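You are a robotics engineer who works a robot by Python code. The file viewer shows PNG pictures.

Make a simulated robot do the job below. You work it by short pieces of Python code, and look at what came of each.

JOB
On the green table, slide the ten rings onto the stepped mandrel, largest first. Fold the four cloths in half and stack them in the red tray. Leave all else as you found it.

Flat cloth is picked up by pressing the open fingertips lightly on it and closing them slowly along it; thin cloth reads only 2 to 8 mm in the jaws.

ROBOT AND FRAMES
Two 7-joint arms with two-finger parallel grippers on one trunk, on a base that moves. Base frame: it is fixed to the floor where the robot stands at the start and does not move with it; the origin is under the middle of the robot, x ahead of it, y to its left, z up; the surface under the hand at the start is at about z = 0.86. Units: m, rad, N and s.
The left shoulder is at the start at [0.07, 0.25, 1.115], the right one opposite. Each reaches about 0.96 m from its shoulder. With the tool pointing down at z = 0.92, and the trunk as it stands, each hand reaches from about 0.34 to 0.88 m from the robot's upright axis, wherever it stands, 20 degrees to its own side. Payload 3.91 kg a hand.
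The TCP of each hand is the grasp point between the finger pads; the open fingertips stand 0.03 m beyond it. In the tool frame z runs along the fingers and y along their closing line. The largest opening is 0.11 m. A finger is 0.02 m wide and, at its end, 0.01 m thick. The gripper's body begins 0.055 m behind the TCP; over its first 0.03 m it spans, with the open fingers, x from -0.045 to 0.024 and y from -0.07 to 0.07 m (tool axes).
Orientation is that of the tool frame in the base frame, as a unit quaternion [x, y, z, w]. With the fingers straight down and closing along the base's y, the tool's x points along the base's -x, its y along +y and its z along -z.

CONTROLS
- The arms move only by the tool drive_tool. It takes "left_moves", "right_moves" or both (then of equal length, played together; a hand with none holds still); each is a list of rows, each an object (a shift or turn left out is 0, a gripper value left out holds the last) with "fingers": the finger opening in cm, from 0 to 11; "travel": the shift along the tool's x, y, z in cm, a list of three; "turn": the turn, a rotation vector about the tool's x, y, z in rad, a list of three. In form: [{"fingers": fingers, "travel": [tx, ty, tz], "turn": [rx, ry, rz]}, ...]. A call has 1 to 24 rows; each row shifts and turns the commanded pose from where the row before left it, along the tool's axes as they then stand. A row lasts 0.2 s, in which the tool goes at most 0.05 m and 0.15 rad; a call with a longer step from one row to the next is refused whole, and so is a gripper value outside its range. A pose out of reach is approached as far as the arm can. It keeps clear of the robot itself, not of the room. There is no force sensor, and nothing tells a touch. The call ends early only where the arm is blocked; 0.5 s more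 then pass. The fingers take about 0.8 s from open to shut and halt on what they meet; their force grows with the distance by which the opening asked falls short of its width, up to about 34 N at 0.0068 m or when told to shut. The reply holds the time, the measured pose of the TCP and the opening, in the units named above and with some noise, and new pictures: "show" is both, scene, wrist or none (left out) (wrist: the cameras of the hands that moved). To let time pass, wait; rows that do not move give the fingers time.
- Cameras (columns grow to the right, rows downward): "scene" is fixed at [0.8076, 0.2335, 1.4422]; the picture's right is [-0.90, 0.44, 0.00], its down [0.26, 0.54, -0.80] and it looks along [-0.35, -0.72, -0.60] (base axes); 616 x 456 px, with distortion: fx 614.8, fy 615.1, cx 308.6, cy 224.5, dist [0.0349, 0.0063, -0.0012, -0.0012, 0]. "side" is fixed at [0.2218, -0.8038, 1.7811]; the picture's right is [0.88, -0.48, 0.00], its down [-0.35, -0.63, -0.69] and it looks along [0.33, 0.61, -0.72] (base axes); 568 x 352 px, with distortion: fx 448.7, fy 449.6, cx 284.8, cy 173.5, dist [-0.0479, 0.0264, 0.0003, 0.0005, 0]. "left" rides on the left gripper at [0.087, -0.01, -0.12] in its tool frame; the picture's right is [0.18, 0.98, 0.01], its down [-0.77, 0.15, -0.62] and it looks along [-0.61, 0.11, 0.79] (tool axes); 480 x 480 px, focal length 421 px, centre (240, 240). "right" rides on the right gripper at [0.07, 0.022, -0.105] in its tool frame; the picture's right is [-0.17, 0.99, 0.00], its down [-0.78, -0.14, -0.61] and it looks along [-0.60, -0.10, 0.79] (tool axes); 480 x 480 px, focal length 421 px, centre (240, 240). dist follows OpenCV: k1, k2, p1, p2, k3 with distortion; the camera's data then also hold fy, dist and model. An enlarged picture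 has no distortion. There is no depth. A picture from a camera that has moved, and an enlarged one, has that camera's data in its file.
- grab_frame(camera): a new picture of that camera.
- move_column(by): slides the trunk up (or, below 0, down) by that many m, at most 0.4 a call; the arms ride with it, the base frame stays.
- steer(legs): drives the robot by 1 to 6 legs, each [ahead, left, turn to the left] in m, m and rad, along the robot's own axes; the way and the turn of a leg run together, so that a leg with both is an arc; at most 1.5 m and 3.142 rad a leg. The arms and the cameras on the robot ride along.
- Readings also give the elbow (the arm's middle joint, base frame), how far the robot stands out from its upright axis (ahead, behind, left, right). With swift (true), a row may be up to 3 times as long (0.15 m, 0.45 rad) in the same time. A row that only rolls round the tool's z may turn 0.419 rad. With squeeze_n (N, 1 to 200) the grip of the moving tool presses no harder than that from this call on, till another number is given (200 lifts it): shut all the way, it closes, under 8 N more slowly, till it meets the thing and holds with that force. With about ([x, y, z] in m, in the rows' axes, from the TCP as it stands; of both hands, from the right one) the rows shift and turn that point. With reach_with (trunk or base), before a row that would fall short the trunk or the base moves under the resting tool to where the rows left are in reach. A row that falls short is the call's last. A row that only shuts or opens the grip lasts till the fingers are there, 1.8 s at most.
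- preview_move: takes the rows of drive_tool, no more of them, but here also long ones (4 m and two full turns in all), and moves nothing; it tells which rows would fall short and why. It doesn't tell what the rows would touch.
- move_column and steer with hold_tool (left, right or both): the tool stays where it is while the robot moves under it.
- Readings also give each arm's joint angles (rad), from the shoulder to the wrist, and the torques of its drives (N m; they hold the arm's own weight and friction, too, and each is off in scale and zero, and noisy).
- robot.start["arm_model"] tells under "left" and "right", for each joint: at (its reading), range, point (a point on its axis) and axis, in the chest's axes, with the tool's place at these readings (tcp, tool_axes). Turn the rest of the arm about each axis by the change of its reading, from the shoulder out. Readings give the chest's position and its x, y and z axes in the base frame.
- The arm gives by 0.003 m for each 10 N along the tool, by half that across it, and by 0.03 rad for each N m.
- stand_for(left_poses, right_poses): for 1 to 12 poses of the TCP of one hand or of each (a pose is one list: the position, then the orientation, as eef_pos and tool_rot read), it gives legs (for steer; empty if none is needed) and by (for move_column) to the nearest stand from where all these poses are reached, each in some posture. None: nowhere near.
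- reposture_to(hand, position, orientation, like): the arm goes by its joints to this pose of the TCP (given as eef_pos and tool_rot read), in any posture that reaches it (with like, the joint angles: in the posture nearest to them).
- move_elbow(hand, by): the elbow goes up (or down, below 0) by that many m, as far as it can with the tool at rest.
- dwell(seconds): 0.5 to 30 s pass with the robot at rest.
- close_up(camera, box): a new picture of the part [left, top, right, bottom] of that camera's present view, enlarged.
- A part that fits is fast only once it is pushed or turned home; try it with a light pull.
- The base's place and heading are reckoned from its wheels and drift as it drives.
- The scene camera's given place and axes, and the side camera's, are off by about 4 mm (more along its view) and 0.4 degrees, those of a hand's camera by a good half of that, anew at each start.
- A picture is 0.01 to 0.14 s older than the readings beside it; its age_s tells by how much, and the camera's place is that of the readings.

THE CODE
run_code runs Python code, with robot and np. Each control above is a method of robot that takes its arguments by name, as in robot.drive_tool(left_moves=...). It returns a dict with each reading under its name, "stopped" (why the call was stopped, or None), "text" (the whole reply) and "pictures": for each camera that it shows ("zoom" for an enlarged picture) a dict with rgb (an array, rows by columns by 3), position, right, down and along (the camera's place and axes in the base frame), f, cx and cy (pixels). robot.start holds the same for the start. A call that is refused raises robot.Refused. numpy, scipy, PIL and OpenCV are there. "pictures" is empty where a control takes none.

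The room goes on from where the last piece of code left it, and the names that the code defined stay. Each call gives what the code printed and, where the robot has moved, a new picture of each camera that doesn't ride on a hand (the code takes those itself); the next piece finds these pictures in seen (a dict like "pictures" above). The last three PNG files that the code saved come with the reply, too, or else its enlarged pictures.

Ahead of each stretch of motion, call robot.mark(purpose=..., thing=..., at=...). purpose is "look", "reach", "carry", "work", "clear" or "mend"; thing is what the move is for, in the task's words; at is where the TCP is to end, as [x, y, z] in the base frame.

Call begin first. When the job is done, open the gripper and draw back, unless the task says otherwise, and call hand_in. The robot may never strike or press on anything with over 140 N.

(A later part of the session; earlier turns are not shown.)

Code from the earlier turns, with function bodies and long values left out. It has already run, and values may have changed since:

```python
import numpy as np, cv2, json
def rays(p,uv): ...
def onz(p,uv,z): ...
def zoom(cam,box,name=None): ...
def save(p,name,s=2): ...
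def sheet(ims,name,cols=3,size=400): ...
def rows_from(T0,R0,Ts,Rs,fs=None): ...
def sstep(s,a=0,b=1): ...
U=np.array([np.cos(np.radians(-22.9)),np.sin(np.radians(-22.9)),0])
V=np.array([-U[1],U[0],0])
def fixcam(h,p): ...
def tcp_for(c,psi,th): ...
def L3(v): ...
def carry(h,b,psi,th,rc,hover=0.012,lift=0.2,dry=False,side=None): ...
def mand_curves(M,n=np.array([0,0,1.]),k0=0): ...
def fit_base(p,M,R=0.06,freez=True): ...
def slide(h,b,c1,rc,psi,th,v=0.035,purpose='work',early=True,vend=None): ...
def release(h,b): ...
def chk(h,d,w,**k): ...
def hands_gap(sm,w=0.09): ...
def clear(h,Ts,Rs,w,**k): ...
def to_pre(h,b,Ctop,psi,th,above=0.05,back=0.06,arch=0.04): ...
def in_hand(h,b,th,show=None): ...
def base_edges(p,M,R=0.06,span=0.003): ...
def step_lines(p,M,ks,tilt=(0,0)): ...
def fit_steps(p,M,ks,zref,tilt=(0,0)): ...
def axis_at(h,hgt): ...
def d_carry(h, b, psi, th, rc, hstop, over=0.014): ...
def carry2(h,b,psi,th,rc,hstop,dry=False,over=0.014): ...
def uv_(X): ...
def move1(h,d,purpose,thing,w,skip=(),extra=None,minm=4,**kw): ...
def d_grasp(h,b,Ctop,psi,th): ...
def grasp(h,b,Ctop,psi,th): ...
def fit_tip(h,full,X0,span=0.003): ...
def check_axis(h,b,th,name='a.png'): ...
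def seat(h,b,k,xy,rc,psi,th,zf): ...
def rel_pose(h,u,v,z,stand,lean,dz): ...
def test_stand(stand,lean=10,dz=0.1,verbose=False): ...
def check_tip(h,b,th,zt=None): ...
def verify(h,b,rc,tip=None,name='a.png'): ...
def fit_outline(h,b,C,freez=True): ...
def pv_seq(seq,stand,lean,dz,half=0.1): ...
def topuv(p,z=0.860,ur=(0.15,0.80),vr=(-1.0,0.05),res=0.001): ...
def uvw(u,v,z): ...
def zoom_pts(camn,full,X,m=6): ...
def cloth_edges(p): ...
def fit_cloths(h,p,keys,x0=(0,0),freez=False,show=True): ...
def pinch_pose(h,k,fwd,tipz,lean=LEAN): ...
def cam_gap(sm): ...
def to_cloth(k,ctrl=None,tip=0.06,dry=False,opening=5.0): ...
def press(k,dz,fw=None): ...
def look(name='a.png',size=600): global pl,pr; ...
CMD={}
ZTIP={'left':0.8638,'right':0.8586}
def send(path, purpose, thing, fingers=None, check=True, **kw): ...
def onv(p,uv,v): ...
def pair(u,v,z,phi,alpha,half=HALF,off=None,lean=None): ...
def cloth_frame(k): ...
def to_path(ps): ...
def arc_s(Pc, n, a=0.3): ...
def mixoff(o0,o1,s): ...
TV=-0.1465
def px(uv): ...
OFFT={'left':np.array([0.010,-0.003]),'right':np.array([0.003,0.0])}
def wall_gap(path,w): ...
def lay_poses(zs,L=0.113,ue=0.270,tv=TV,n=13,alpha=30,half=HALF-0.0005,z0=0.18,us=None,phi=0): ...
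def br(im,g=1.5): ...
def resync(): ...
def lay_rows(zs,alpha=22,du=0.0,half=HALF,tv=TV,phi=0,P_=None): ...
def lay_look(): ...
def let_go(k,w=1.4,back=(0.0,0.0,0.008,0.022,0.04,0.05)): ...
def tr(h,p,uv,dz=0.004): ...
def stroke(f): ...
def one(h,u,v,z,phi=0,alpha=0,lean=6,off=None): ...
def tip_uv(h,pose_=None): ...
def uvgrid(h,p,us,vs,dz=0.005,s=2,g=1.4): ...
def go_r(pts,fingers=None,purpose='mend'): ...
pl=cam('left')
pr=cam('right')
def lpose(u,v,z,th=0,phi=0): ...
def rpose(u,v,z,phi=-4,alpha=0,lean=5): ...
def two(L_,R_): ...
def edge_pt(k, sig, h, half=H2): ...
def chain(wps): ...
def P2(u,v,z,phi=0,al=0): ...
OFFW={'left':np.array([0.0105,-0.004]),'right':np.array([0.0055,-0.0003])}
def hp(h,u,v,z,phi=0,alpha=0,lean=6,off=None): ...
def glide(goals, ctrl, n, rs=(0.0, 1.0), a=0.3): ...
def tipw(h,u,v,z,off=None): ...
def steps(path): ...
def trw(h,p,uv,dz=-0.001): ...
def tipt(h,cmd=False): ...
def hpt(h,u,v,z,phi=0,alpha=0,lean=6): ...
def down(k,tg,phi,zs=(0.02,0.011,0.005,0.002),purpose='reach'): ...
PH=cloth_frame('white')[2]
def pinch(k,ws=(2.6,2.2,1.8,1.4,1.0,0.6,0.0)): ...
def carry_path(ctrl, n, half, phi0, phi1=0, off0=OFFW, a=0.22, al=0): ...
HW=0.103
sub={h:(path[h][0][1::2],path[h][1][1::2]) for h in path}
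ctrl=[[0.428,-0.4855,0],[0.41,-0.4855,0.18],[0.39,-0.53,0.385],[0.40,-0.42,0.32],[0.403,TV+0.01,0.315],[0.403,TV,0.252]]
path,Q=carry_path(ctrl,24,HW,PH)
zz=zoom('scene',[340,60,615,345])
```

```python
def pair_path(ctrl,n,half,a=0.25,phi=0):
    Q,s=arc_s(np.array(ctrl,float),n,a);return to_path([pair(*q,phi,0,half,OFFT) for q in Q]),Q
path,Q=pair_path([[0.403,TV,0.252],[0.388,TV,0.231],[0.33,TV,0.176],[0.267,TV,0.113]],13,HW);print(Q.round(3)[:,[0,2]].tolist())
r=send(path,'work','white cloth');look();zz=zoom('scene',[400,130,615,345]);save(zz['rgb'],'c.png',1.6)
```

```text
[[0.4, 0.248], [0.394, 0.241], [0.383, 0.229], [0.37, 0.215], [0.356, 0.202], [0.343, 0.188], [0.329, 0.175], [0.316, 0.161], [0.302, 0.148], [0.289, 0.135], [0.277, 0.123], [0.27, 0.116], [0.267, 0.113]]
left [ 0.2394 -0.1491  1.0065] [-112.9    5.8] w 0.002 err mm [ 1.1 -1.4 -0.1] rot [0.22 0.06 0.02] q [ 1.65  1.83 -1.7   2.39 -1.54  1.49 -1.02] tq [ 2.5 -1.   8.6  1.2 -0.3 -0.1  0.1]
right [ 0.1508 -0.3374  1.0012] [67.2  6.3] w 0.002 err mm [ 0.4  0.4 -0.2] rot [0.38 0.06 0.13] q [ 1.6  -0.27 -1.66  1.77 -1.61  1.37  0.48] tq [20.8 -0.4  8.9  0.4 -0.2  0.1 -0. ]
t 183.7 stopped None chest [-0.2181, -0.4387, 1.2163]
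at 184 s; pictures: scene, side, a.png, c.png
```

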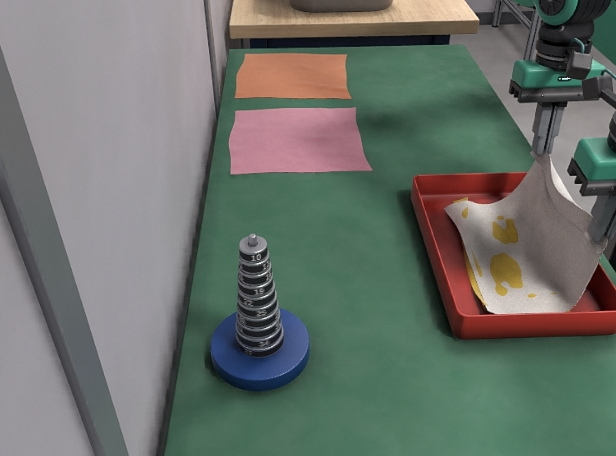

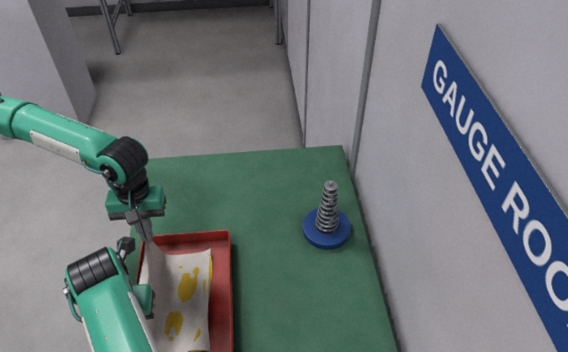

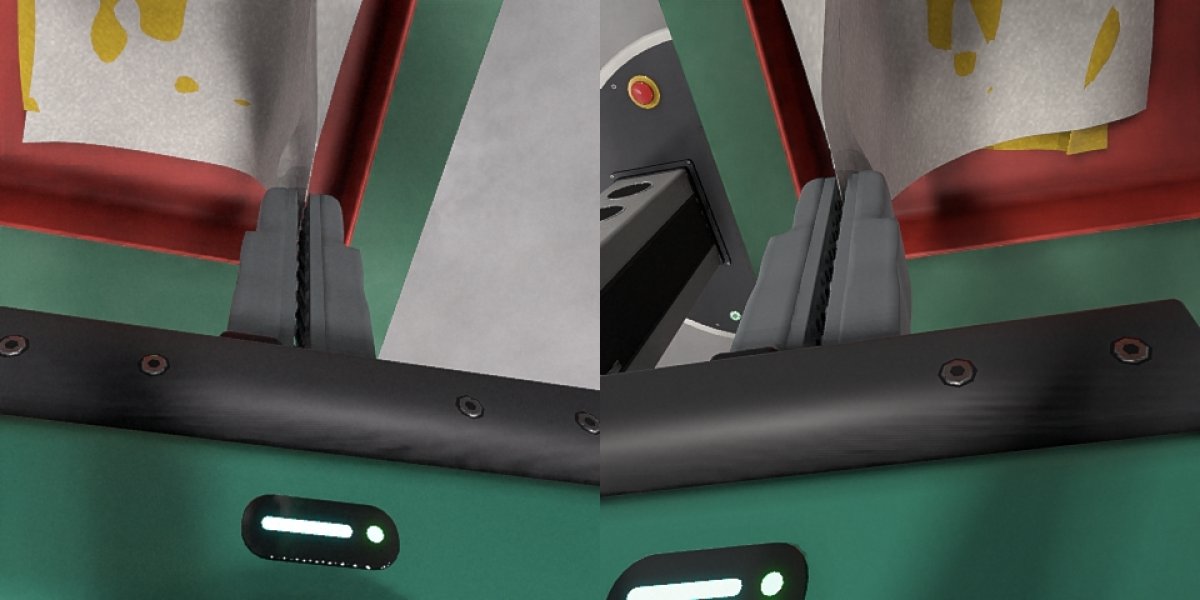

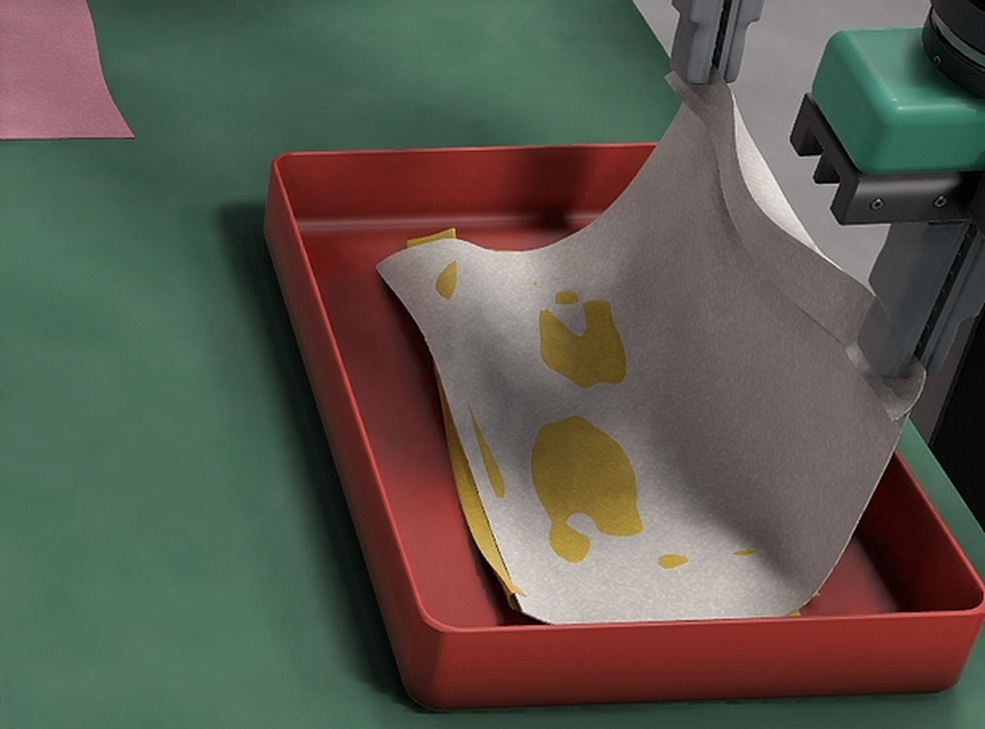

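```python
for dz in(0.008,0.015):
    print('L',tr('left',pl,[(22,141),(35,30)],dz),'R',tr('right',pr,[(547,108),(555,5)],dz),uv_(onz(zz,np.array([(375,266),(440,375),(520,608)])/1.6,0.860+dz)).round(4).tolist())
print(tip_uv('left'),tip_uv('right'))
```

```text
L [[0.4007, -0.0167], [0.3903, -0.0682]] R [[0.39, -0.2638], [0.3904, -0.2224]] [[0.3944, -0.2603], [0.3846, -0.1772], [0.3902, -0.0333]]
L [[0.3975, -0.0192], [0.3874, -0.0694]] R [[0.3873, -0.2618], [0.3877, -0.2216]] [[0.3976, -0.2507], [0.3879, -0.1686], [0.3934, -0.0264]]
[ 0.2685 -0.0442  0.1129] [ 0.2671 -0.2488  0.1128]
at 184 s; pictures: none, as the robot has not moved
```

```python
def fold_back(ctrl,n,half,phi):
    Q,s=arc_s(np.array(ctrl,float),n,0.25);return to_path([pair(*q,phi*t,0,half,OFFT) for q,t in zip(Q,s)]),Q
path,Q=fold_back([[0.267,TV,0.113],[0.295,TV+0.001,0.088],[0.35,TV+0.004,0.052],[0.367,TV+0.004,0.021]],12,HW,-2);print(wall_gap(path,0.03))
r=send(path,'work','white cloth');look();zz=zoom('scene',[400,130,615,345]);save(zz['rgb'],'c.png',1.6)
```

```text
{'left': 'wall 33 low 22 mandrel 204', 'right': 'wall 40 low 22 mandrel 303'}
left [ 0.3361 -0.1852  0.9145] [-114.3    5.7] w 0.002 err mm [ 0.7 -0.7 -0.1] rot [ 0.35 -0.04  0.62] q [ 1.49  1.52 -1.81  2.09 -1.65  1.25 -1.03] tq [ 9.7  2.9 10.   2.5 -0.4 -0.1  0. ]
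right [ 0.2404 -0.3708  0.9084] [64.8  6.3] w 0.002 err mm [-0.3  0.7 -1. ] rot [ 0.34  0.1  -0.29] q [ 1.47 -0.23 -1.79  1.53 -1.69  1.26  0.26] tq [23.4 -3.4  8.5  1.  -0.2 -0.   0.2]
t 186.4 stopped None chest [-0.2172, -0.4392, 1.2163]
at 187 s; pictures: scene, side, a.png, c.png
```

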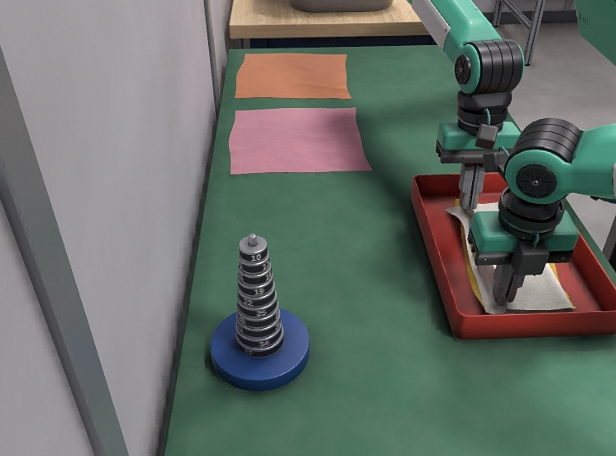

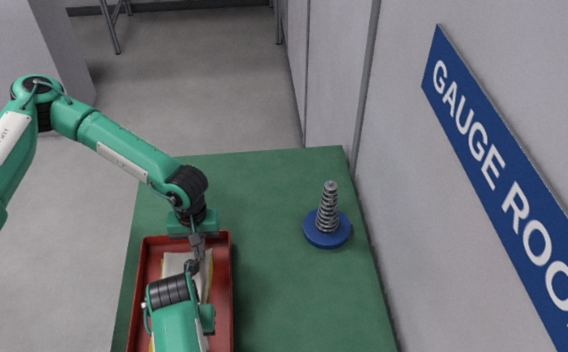

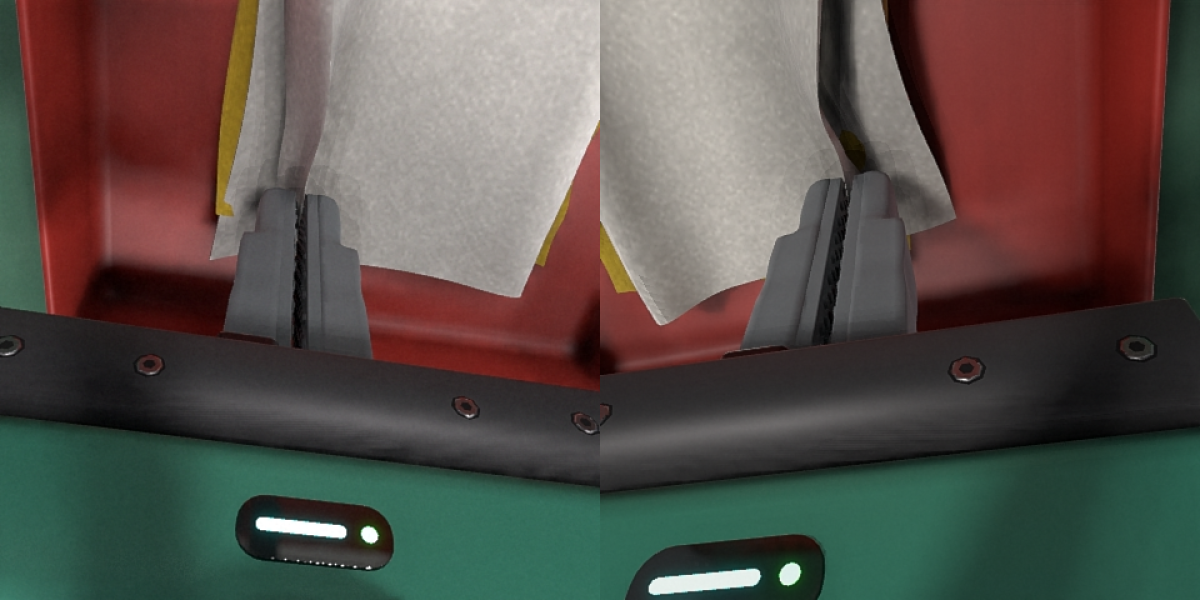

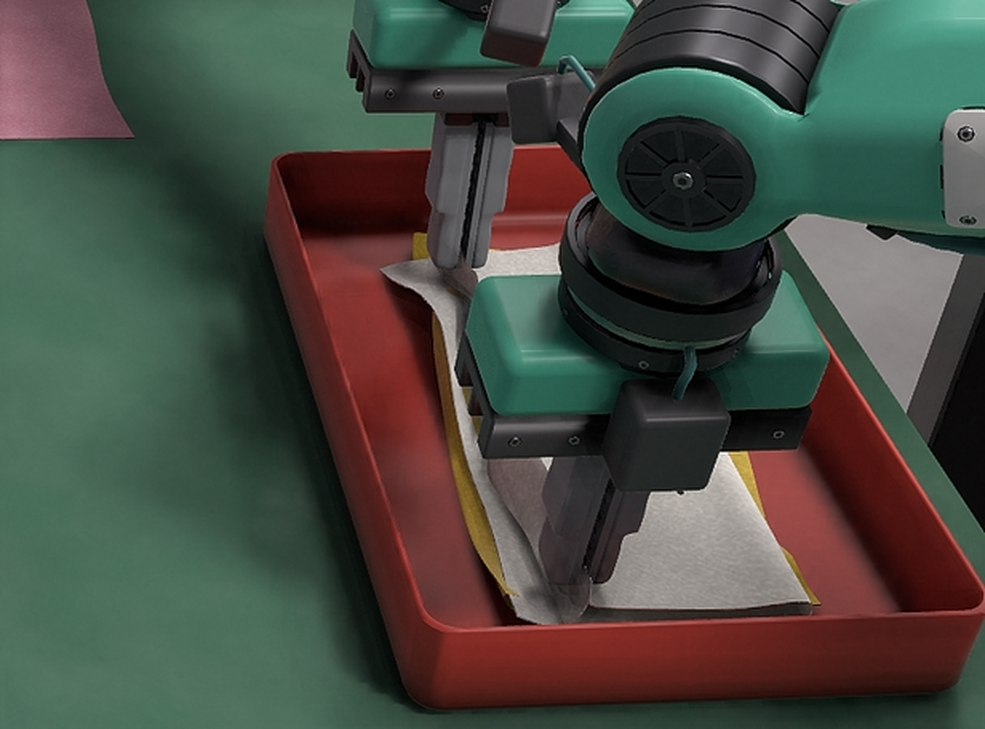

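```python
a=zoom('left',[160,0,340,230]);b=zoom('right',[120,0,300,230]);c=zoom('scene',[478,270,538,322]);d=zoom('side',[160,240,225,352])
sheet([br(x['rgb'],1.2) for x in(a,b,c,d)],'a.png',cols=2,size=600)
```

```text
at 187 s; pictures: a.png
```

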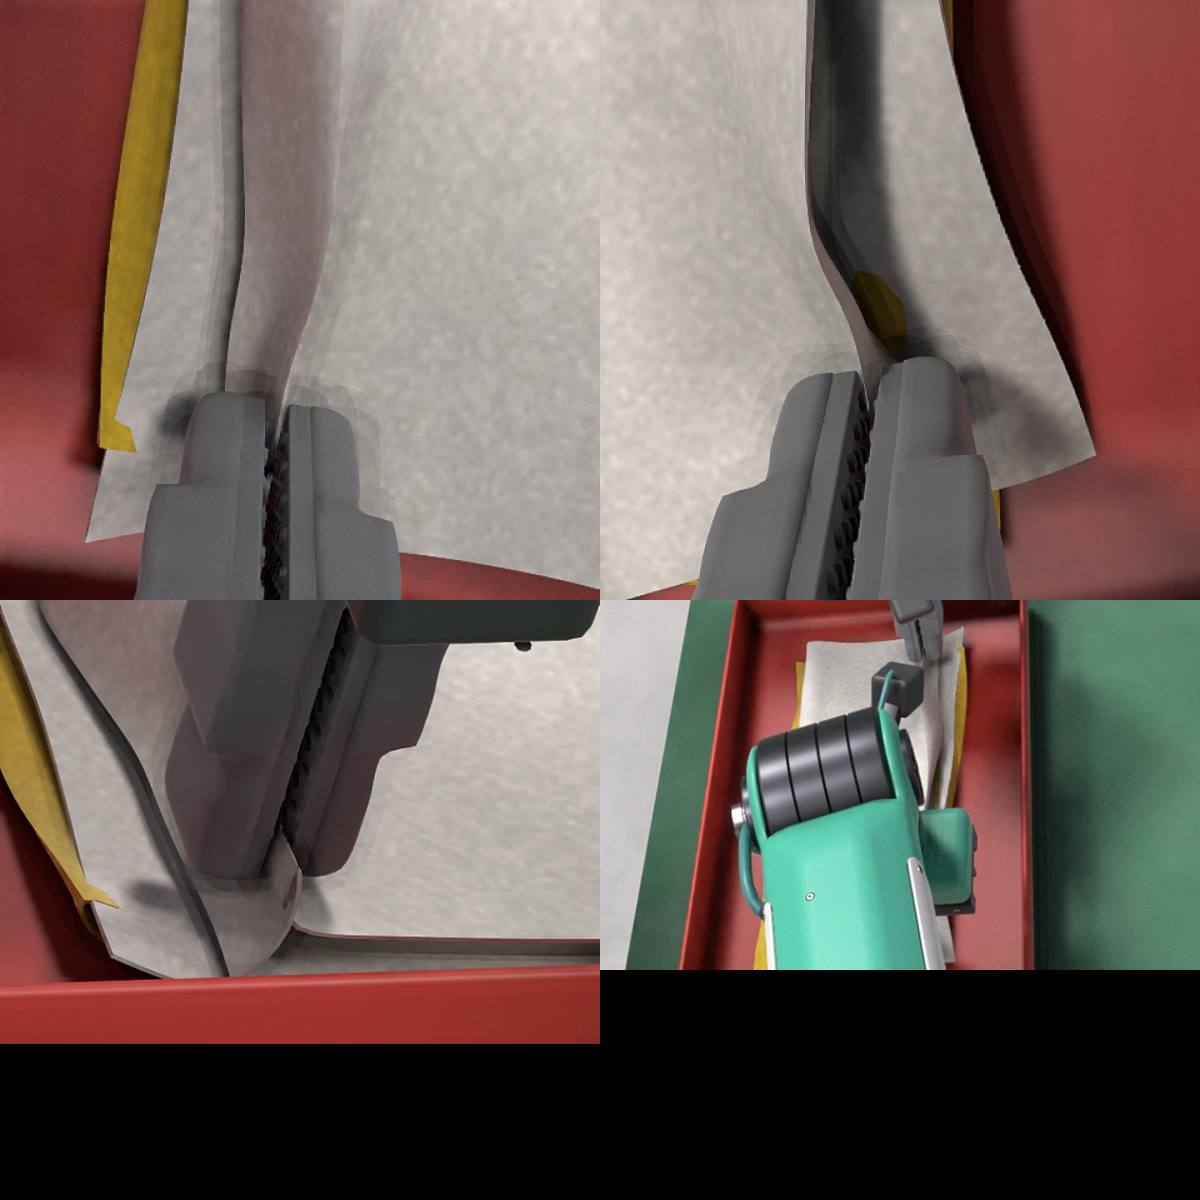

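```python
def release(k,dz=(0,0,0,0.002,0.012,0.03,0.05,0.06),fs=(0.6,1.3,2.0,2.6,3.0,3.0,3.0,3.0),du=0.0,dv=0.0):
    path={h:([CMD[h][0]+[0,0,z]+(U*du+V*dv)*(z/dz[-1])**2 for z in dz],[CMD[h][1]]*len(dz)) for h in('left','right')}
    print(wall_gap(path,0.03));return send(path,'clear',k+' cloth',fingers=list(fs))
r=release('white',du=0.006,dv=-0.008);look();zz=zoom('scene',[400,150,615,345]);save(zz['rgb'],'c.png',1.6)
```

```text
{'left': 'wall 33 low 22 mandrel 200', 'right': 'wall 40 low 22 mandrel 303'}
left [ 0.3389 -0.1947  0.9748] [-114.7    6. ] w 0.0297 err mm [ 1.1 -0.5  0.2] rot [0.03 0.01 0.21] q [ 1.56  1.53 -1.7   2.12 -1.56  1.39 -1.02] tq [10.1  0.8  9.5  1.1 -0.3 -0.2  0.1]
right [ 0.2439 -0.38    0.9686] [64.8  6. ] w 0.0297 err mm [ 0.8  1.2 -0.8] rot [ 0.15  0.39 -0.28] q [ 1.56 -0.2  -1.7   1.57 -1.61  1.34  0.25] tq [23.  -1.7  9.1  0.1 -0.1  0.   0. ]
t 189.4 stopped None chest [-0.2174, -0.4391, 1.2163]
at 189 s; pictures: scene, side, a.png, c.png
```

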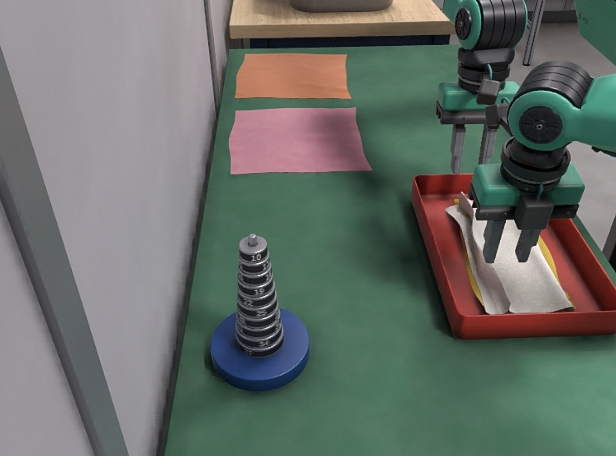

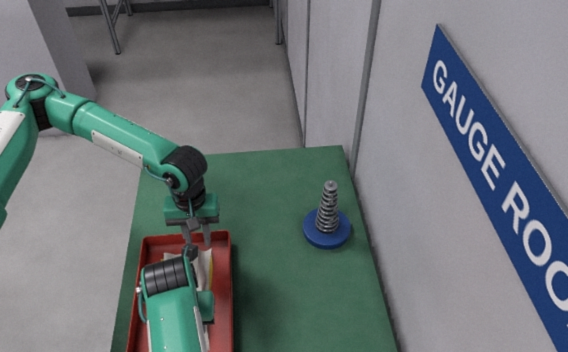

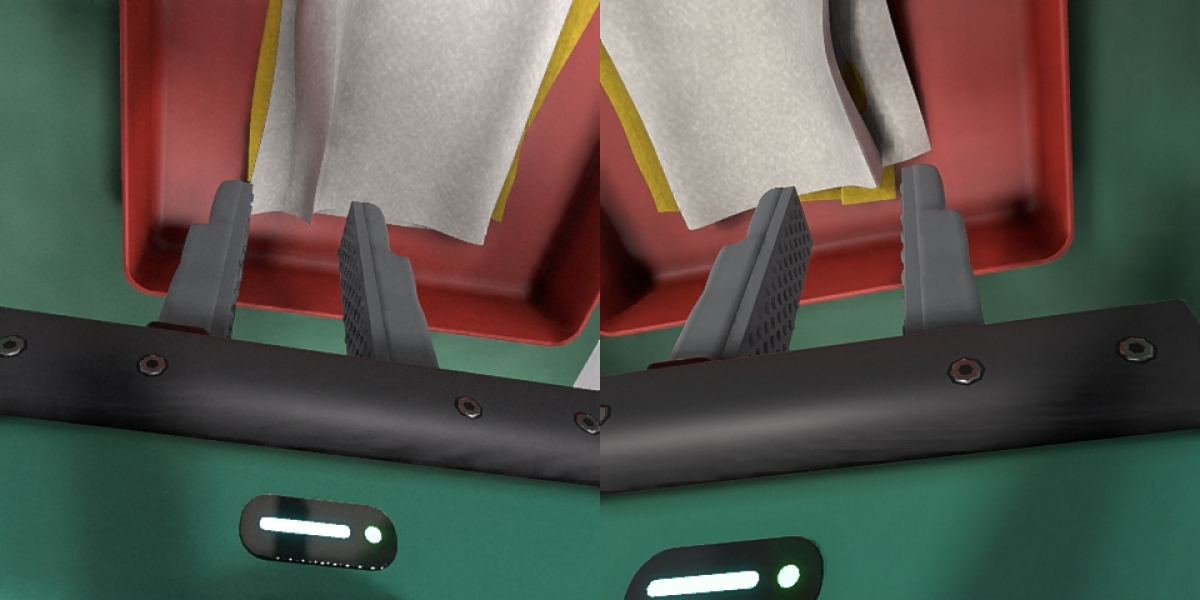

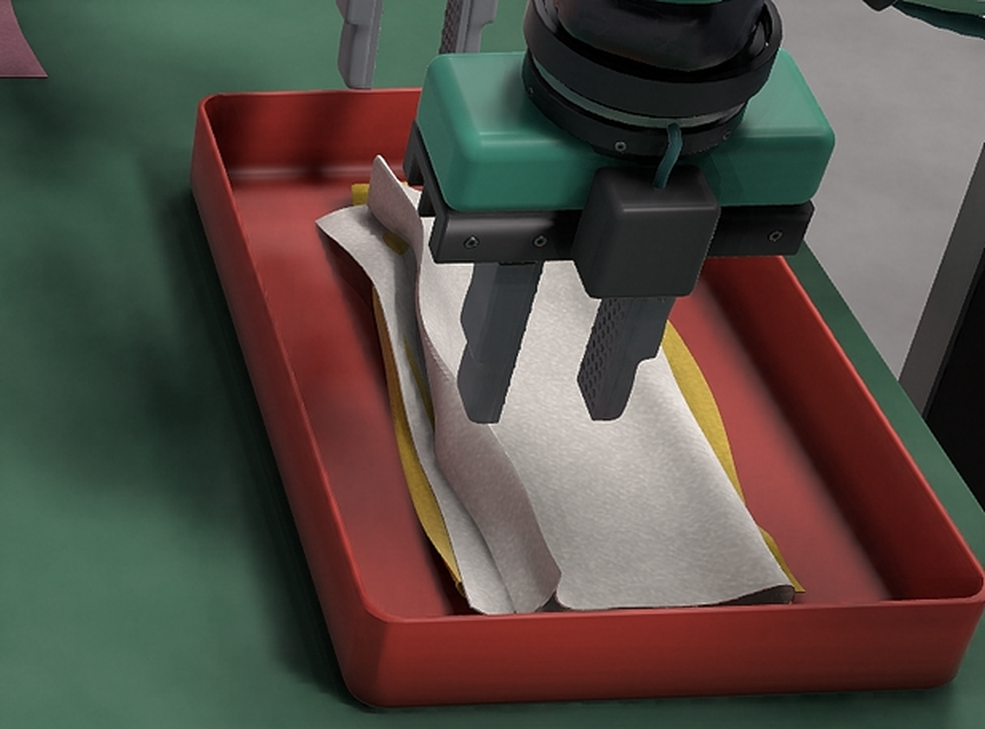

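```python
a=fixcam('left',zoom('left',[170,50,320,200]));b=fixcam('right',zoom('right',[140,30,290,180]));c=zoom('scene',[470,275,530,320]);d=zoom('scene',[435,180,495,225])
sheet([br(x['rgb'],1.1) for x in(a,b,c,d)],'a.png',cols=2,size=600)
for z in(0.012,0.02,0.03,0.04): print(z,tr('left',pl,[(313,221),(297,213),(322,140),(297,140),(252,214)],z),tr('right',pr,[(278,186),(281,165),(240,100),(330,149)],z))
```

```text
0.012 [[0.3654, -0.0188], [0.3734, -0.0217], [0.3677, -0.0563], [0.3783, -0.0548], [0.3939, -0.0182]] [[0.367, -0.2706], [0.3704, -0.262], [0.3607, -0.2336], [0.3915, -0.2596]]
0.02 [[0.3662, -0.0223], [0.3739, -0.025], [0.3684, -0.0584], [0.3786, -0.0569], [0.3937, -0.0217]] [[0.3682, -0.2678], [0.3714, -0.2596], [0.362, -0.2322], [0.3917, -0.2573]]
0.03 [[0.3673, -0.0265], [0.3746, -0.0292], [0.3693, -0.061], [0.3791, -0.0596], [0.3935, -0.0259]] [[0.3696, -0.2644], [0.3726, -0.2565], [0.3637, -0.2305], [0.392, -0.2544]]
0.04 [[0.3683, -0.0308], [0.3752, -0.0333], [0.3702, -0.0637], [0.3795, -0.0623], [0.3932, -0.0302]] [[0.371, -0.2609], [0.3739, -0.2535], [0.3654, -0.2287], [0.3923, -0.2514]]
at 189 s; pictures: a.png
```

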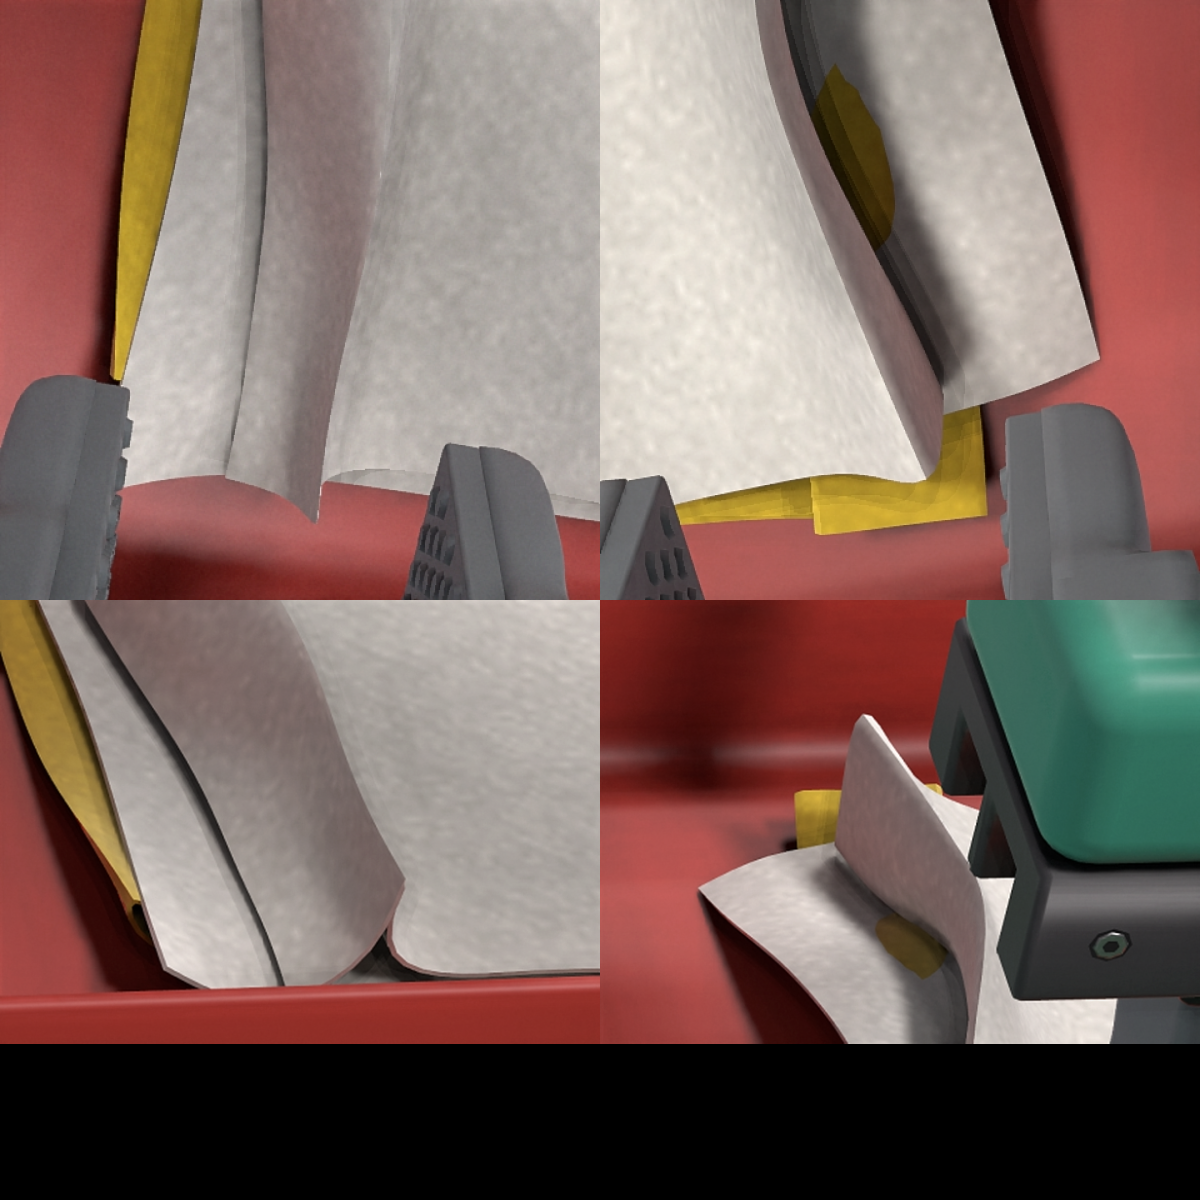

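```python
def tri2(h,p,q1,ps,q2):
    o1=np.array(p['position'])-(OFFT[h][0]*U+OFFT[h][1]*V)-[0,0,ZTIP[h]-0.860];r1=rays(p,np.array([q1],float)*p['rgb'].shape[1]/600)[0]
    o2=np.array(ps['position']);r2=rays(ps,np.array([q2],float)*ps['rgb'].shape[1]/600)[0]
    t=np.linalg.lstsq(np.c_[r1,-r2],o2-o1,rcond=None)[0];X1=o1+r1*t[0];X2=o2+r2*t[1]
    return np.r_[uv_(X1)[0],X1[2]-0.860].round(4).tolist(),round(np.linalg.norm(X1-X2),4)
print('L crest end',tri2('left',a,(317,522),c,(404,282)))
print('R crest end',tri2('right',b,(325,481),d,(265,115)),'flap corner',tri2('right',b,(343,395),d,(235,247)),'lower corner',tri2('right',b,(500,358),d,(100,289)))
def tz(h,p,uv,z): return (uv_(onz(p,np.array(uv,float)*0.8,ZTIP[h]+z))-OFFT[h]).round(4).tolist()
for z in(0.010,0.015):print('L edge',z,tz('left',a,[(227,478),(245,360),(262,240),(266,120),(263,0)],z))
for z in(0.025,0.032):print('L crest',z,tz('left',a,[(317,522),(330,430),(355,300),(378,180),(385,60)],z))
for z in(0.015,0.02):print('R edge',z,tz('right',b,[(343,395),(275,255),(215,135),(180,10)],z))
for z in(0.035,0.04):print('R crest',z,tz('right',b,[(325,481),(265,340),(200,170),(160,30)],z))
print(tip_uv('left'),tip_uv('right'))
```

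```text
L crest end ([0.3672, -0.0231, 0.0274], np.float64(0.0014))
R crest end ([0.3701, -0.2621, 0.0386], np.float64(0.0001)) flap corner ([0.3716, -0.2598, 0.0143], np.float64(0.0002)) lower corner ([0.3919, -0.262, 0.005], np.float64(0.0003))
L edge 0.01 [[0.3795, -0.0205], [0.3794, -0.0383], [0.3794, -0.0551], [0.3811, -0.0704], [0.3835, -0.0845]]
L edge 0.015 [[0.3797, -0.0226], [0.3795, -0.04], [0.3796, -0.0564], [0.3812, -0.0714], [0.3836, -0.0852]]
L crest 0.025 [[0.367, -0.0221], [0.3674, -0.0355], [0.3671, -0.0533], [0.3668, -0.0684], [0.3685, -0.0822]]
L crest 0.032 [[0.3677, -0.0251], [0.3681, -0.0381], [0.3678, -0.0553], [0.3675, -0.07], [0.3692, -0.0833]]
R edge 0.015 [[0.3717, -0.2596], [0.3675, -0.241], [0.364, -0.2262], [0.3637, -0.2126]]
R edge 0.02 [[0.3723, -0.2581], [0.3682, -0.24], [0.3648, -0.2255], [0.3645, -0.2122]]
R crest 0.035 [[0.3696, -0.2633], [0.3668, -0.2456], [0.3646, -0.2265], [0.3643, -0.2124]]
R crest 0.04 [[0.3703, -0.2616], [0.3676, -0.2444], [0.3655, -0.2257], [0.3652, -0.212]]
[ 0.3778 -0.0476  0.0812] [ 0.3694 -0.252   0.0802]
at 189 s; pictures: none, as the robot has not moved
```

```python
def two2(L_,R_):
    a=[hp('left',*q) for q in L_];b=[hp('right',*q) for q in R_]
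    return {'left':([p[0] for p in a],[p[1] for p in a]),'right':([p[0] for p in b],[p[1] for p in b])}
L_=[(0.374,-0.045,0.070,-1,0,5.5),(0.369,-0.042,0.052,0,0,5),(0.367,-0.040,0.037,0,0,4.5),(0.3665,-0.040,0.028,0,0,4),(0.3665,-0.040,0.025,0,0,4),(0.3665,-0.040,0.023,0,0,4),(0.3665,-0.040,0.021,0,0,4),(0.3665,-0.040,0.019,0,0,4),(0.3665,-0.040,0.016,0,0,4),(0.3665,-0.040,0.012,0,0,4),(0.3665,-0.040,0.008,0,0,4),(0.3665,-0.040,0.0055,0,0,4)]
R_=[(0.368,-0.251,0.071,0,0,5.5),(0.3675,-0.249,0.054,4,0,5),(0.367,-0.2475,0.039,6,0,4.5),(0.367,-0.2475,0.030,7,0,4),(0.367,-0.2475,0.0275,7,0,4),(0.367,-0.2475,0.0275,7,0,4),(0.367,-0.2475,0.0275,7,0,4),(0.364,-0.2475,0.025,7,0,4),(0.361,-0.2475,0.020,7,0,4),(0.3595,-0.2475,0.014,7,0,4),(0.359,-0.2475,0.009,7,0,4),(0.359,-0.2475,0.0062,7,0,4)]
path=two2(L_,R_);print(steps(path),cam_gap(path).min(),hands_gap(path,0.02),wall_gap(path,0.03))
fs={'left':[2.7,2.4,2.0,1.6,1.2,0.8,0.5,0.5,0.5,0.5,0.5,0.5],'right':[2.7,2.4,2.0,1.6,1.0,0.4,0,0,0,0,0,0]}
r=send(path,'mend','white cloth',fingers=fs);print(tip_uv('left'),tip_uv('right'))
a=fixcam('left',zoom('left',[160,60,330,230]));b=fixcam('right',zoom('right',[130,50,300,220]));c=zoom('scene',[470,275,530,320]);d=zoom('scene',[435,180,495,225])
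sheet([br(x['rgb'],1.1) for x in(a,b,c,d)],'a.png',cols=2,size=600)
```

```text
{'left': (np.float64(0.019), 0.02), 'right': (np.float64(0.017), 0.07)} 0.059 0.019 {'left': 'wall 35 low 7 mandrel 202', 'right': 'wall 36 low 8 mandrel 305'}
left [ 0.3318 -0.185   0.8994] [-112.7    4.1] w 0.004 err mm [ 0.9 -0.8  0.2] rot [0.01 0.27 0.21] q [ 1.42  1.51 -1.78  2.1  -1.7   1.23 -0.97] tq [ 9.3  4.   9.2  2.4 -0.4 -0.1  0.1]
right [ 0.2365 -0.3697  0.8964] [74.   4.2] w 0.0018 err mm [-0.1  1.2  1.7] rot [ 0.17 -0.03 -0.13] q [ 1.46 -0.25 -1.81  1.5  -1.67  1.28  0.09] tq [20.8 -2.4  5.8  1.  -0.   0.2  0. ]
t 192.5 stopped None chest [-0.2176, -0.439, 1.2166]
[ 0.3675 -0.0405  0.0057] [ 0.3585 -0.2464  0.0079]
at 193 s; pictures: scene, side, a.png
```

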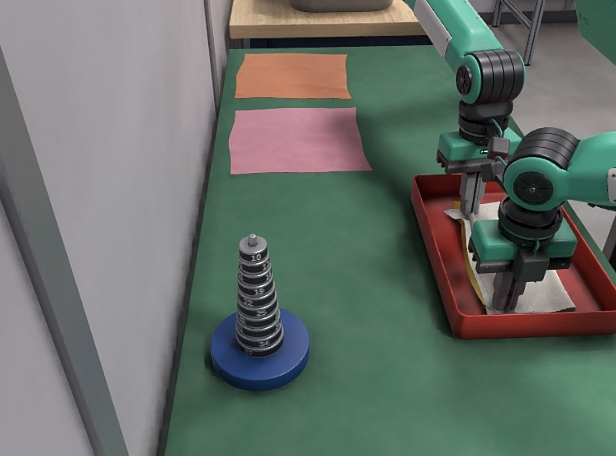

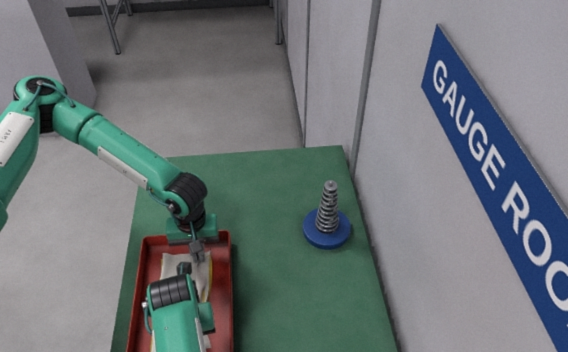

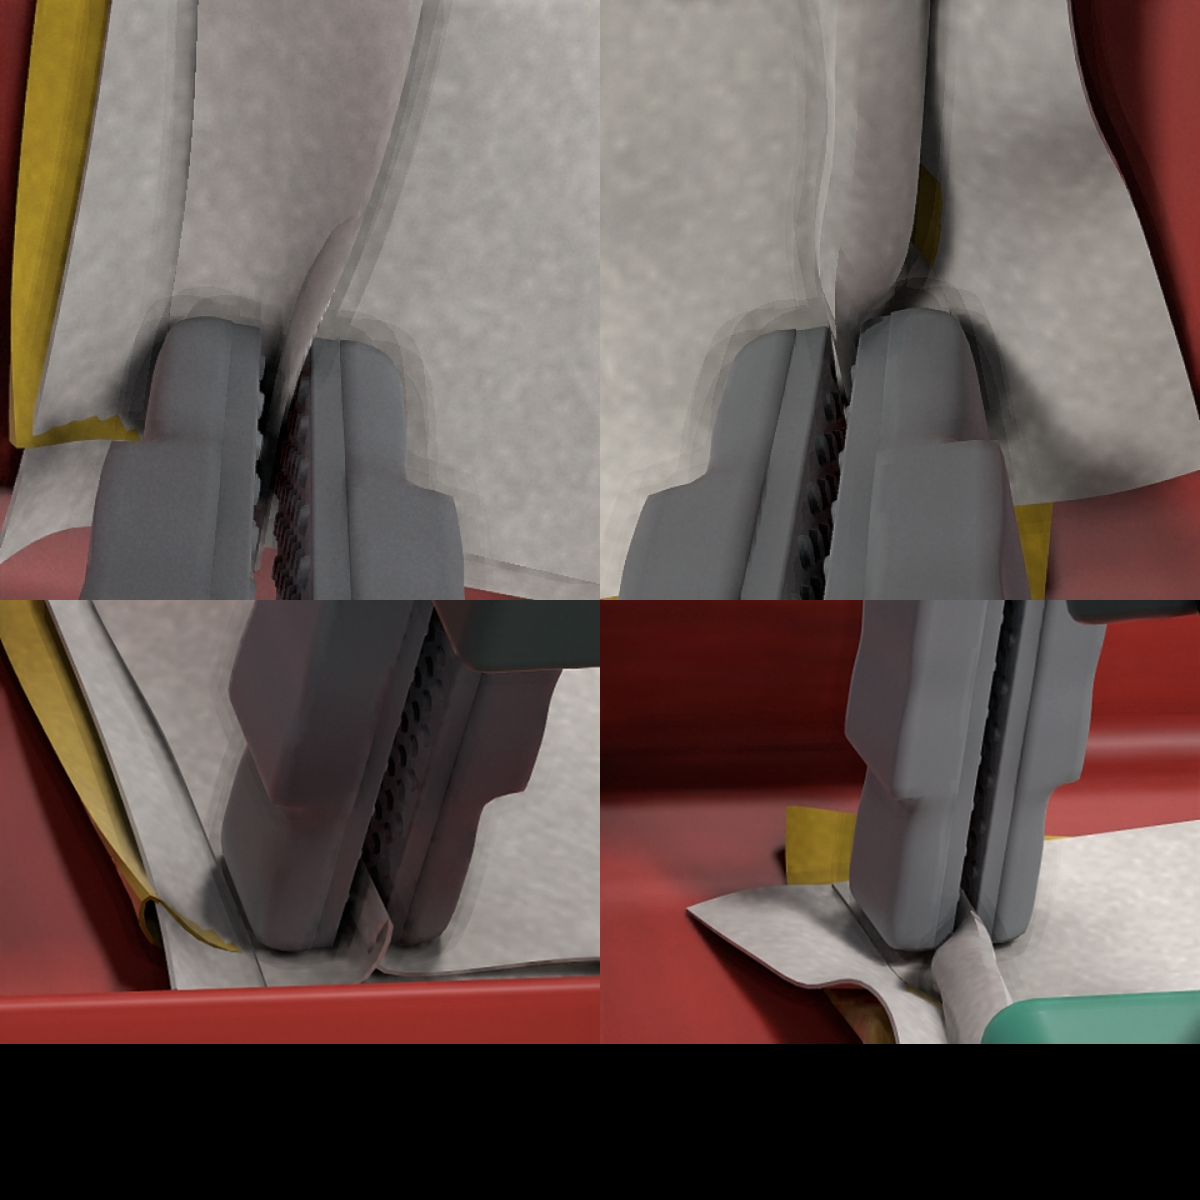

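```python
wl=[0.5,0.9,1.3,1.7,2.1,2.5,2.5];wr=[0,0.6,1.05,1.5,1.95,2.5,2.5]
L_=[(0.3665+(w-0.5)/200,-0.040,0.0042,0,0,4) for w in wl];R_=[(0.359+max(w-0.2,0)/200*1.1,-0.2475,0.0070,7,0,4) for w in wr]
path=two2(L_,R_);r=send(path,'mend','white cloth',fingers={'left':wl,'right':wr});print(tip_uv('left'),tip_uv('right'))
a=fixcam('left',zoom('left',[130,40,350,260]));b=fixcam('right',zoom('right',[110,30,330,250]));c=zoom('scene',[470,275,530,320]);d=zoom('scene',[435,180,495,225])
sheet([br(x['rgb'],1.1) for x in(a,b,c,d)],'a.png',cols=2,size=600)
```

```text
left [ 0.3411 -0.1886  0.8991] [-112.6    3.9] w 0.0251 err mm [ 1.  -0.5  1.2] rot [0.13 0.08 0.28] q [ 1.42  1.49 -1.77  2.08 -1.7   1.23 -0.97] tq [ 9.7  2.9  9.2  1.8 -0.4 -0.1  0. ]
right [ 0.2481 -0.3744  0.8953] [74.   4.2] w 0.0251 err mm [-0.1  1.4 -0.2] rot [ 0.19  0.13 -0.12] q [ 1.46 -0.25 -1.81  1.47 -1.66  1.28  0.06] tq [24.  -2.3  9.1  1.  -0.2  0.1  0. ]
t 194.3 stopped None chest [-0.2175, -0.4391, 1.2165]
[ 0.3775 -0.0401  0.0054] [ 0.3709 -0.2462  0.0068]
at 194 s; pictures: scene, side, a.png
```

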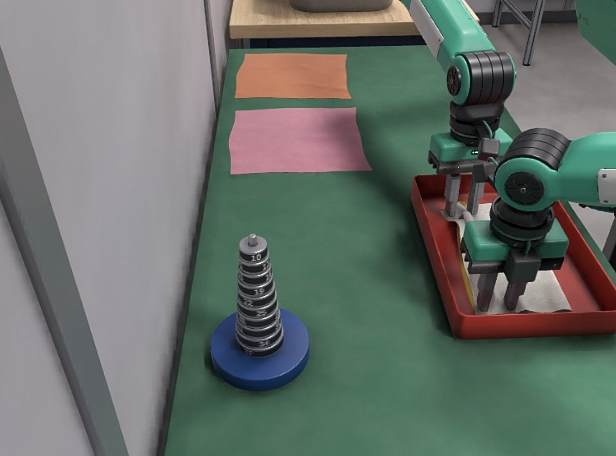

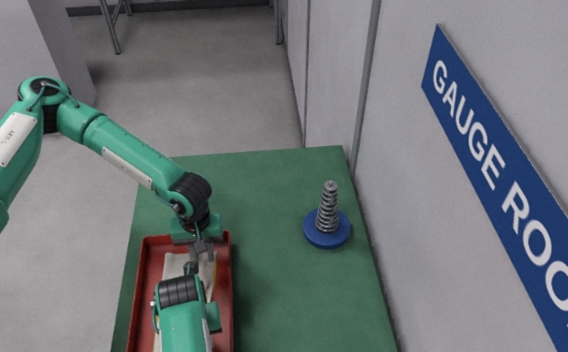

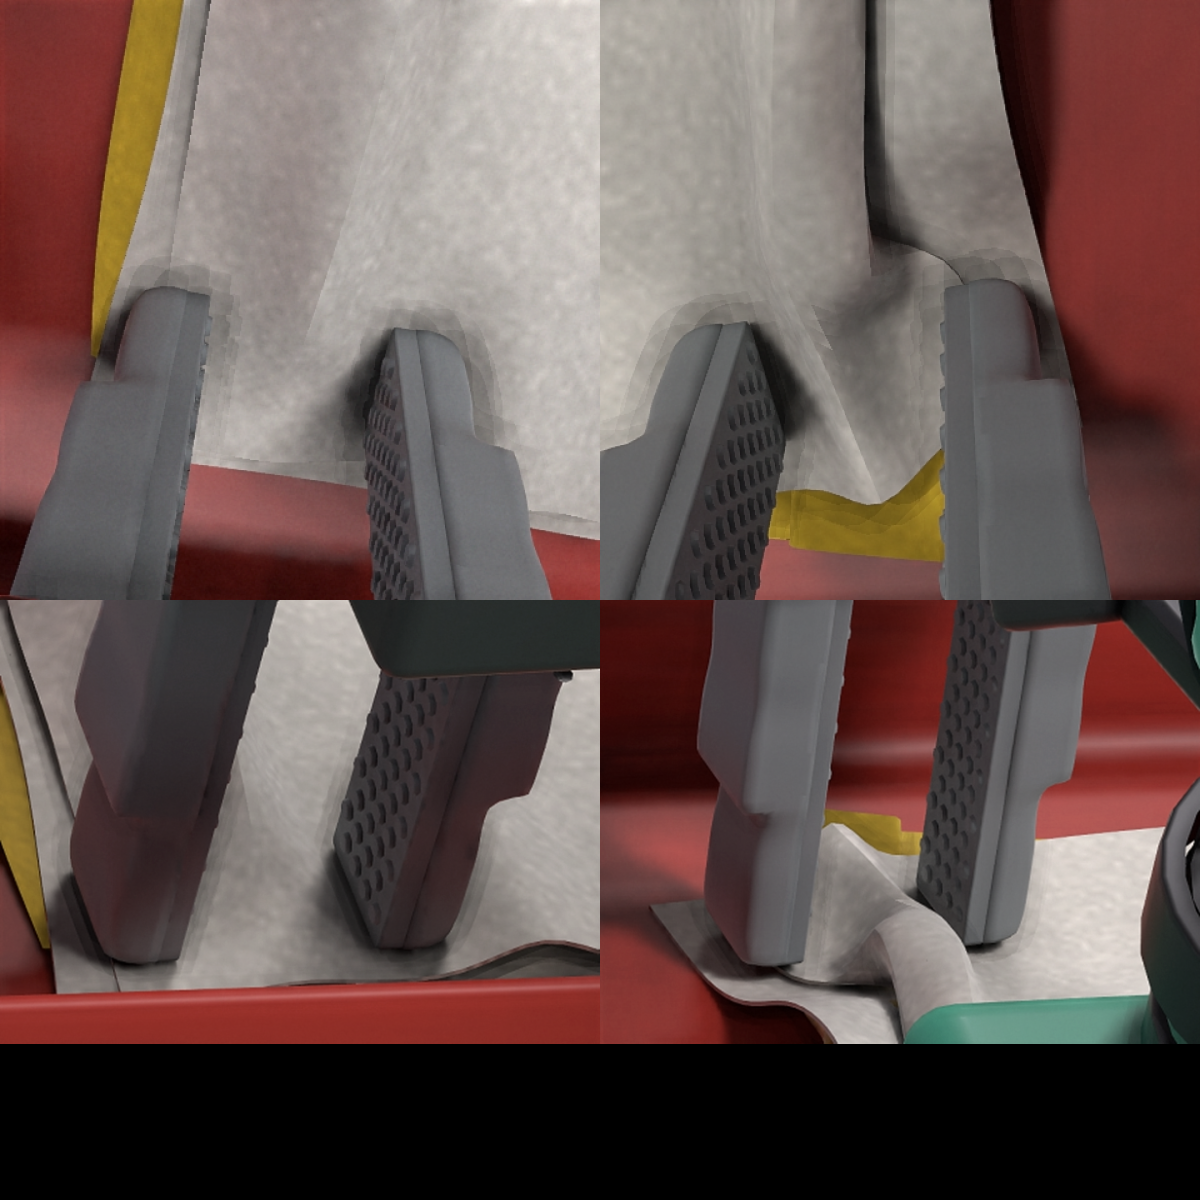

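```python
wl=[2.5,2.5,2.9,2.9];wr=[2.5,2.9,3.3,3.3]
L_=[(0.3765+(w-2.5)/200*1.5,-0.040,0.0042,0,0,4) for w in wl];R_=[(0.3717+(w-2.5)/200,-0.2475-(w-2.5)/250,0.0062,7,0,4) for w in wr]
path=two2(L_,R_);print(wall_gap(path,0.033));r=send(path,'mend','white cloth',fingers={'left':wl,'right':wr});print(tip_uv('left'),tip_uv('right'))
look();zz=zoom('scene',[420,160,600,335]);save(zz['rgb'],'c.png',1.6)
```

```text
{'left': 'wall 29 low 6 mandrel 197', 'right': 'wall 31 low 8 mandrel 300'}
left [ 0.3437 -0.1901  0.8991] [-112.6    3.9] w 0.0288 err mm [ 0.8 -0.9  1.2] rot [0.13 0.08 0.28] q [ 1.41  1.48 -1.77  2.07 -1.7   1.23 -0.97] tq [ 9.6  4.   9.   1.7 -0.5 -0.2  0. ]
right [ 0.251  -0.3795  0.8941] [73.9  4. ] w 0.033 err mm [ 0.3  0.8 -0.6] rot [ 0.14  0.38 -0.19] q [ 1.46 -0.24 -1.81  1.47 -1.66  1.28  0.05] tq [22.6 -1.7  7.7  1.1 -0.1  0.3 -0. ]
t 195.3 stopped None chest [-0.2176, -0.4391, 1.2166]
[ 0.3805 -0.0404  0.0054] [ 0.3754 -0.2498  0.0056]
at 195 s; pictures: scene, side, a.png, c.png
```

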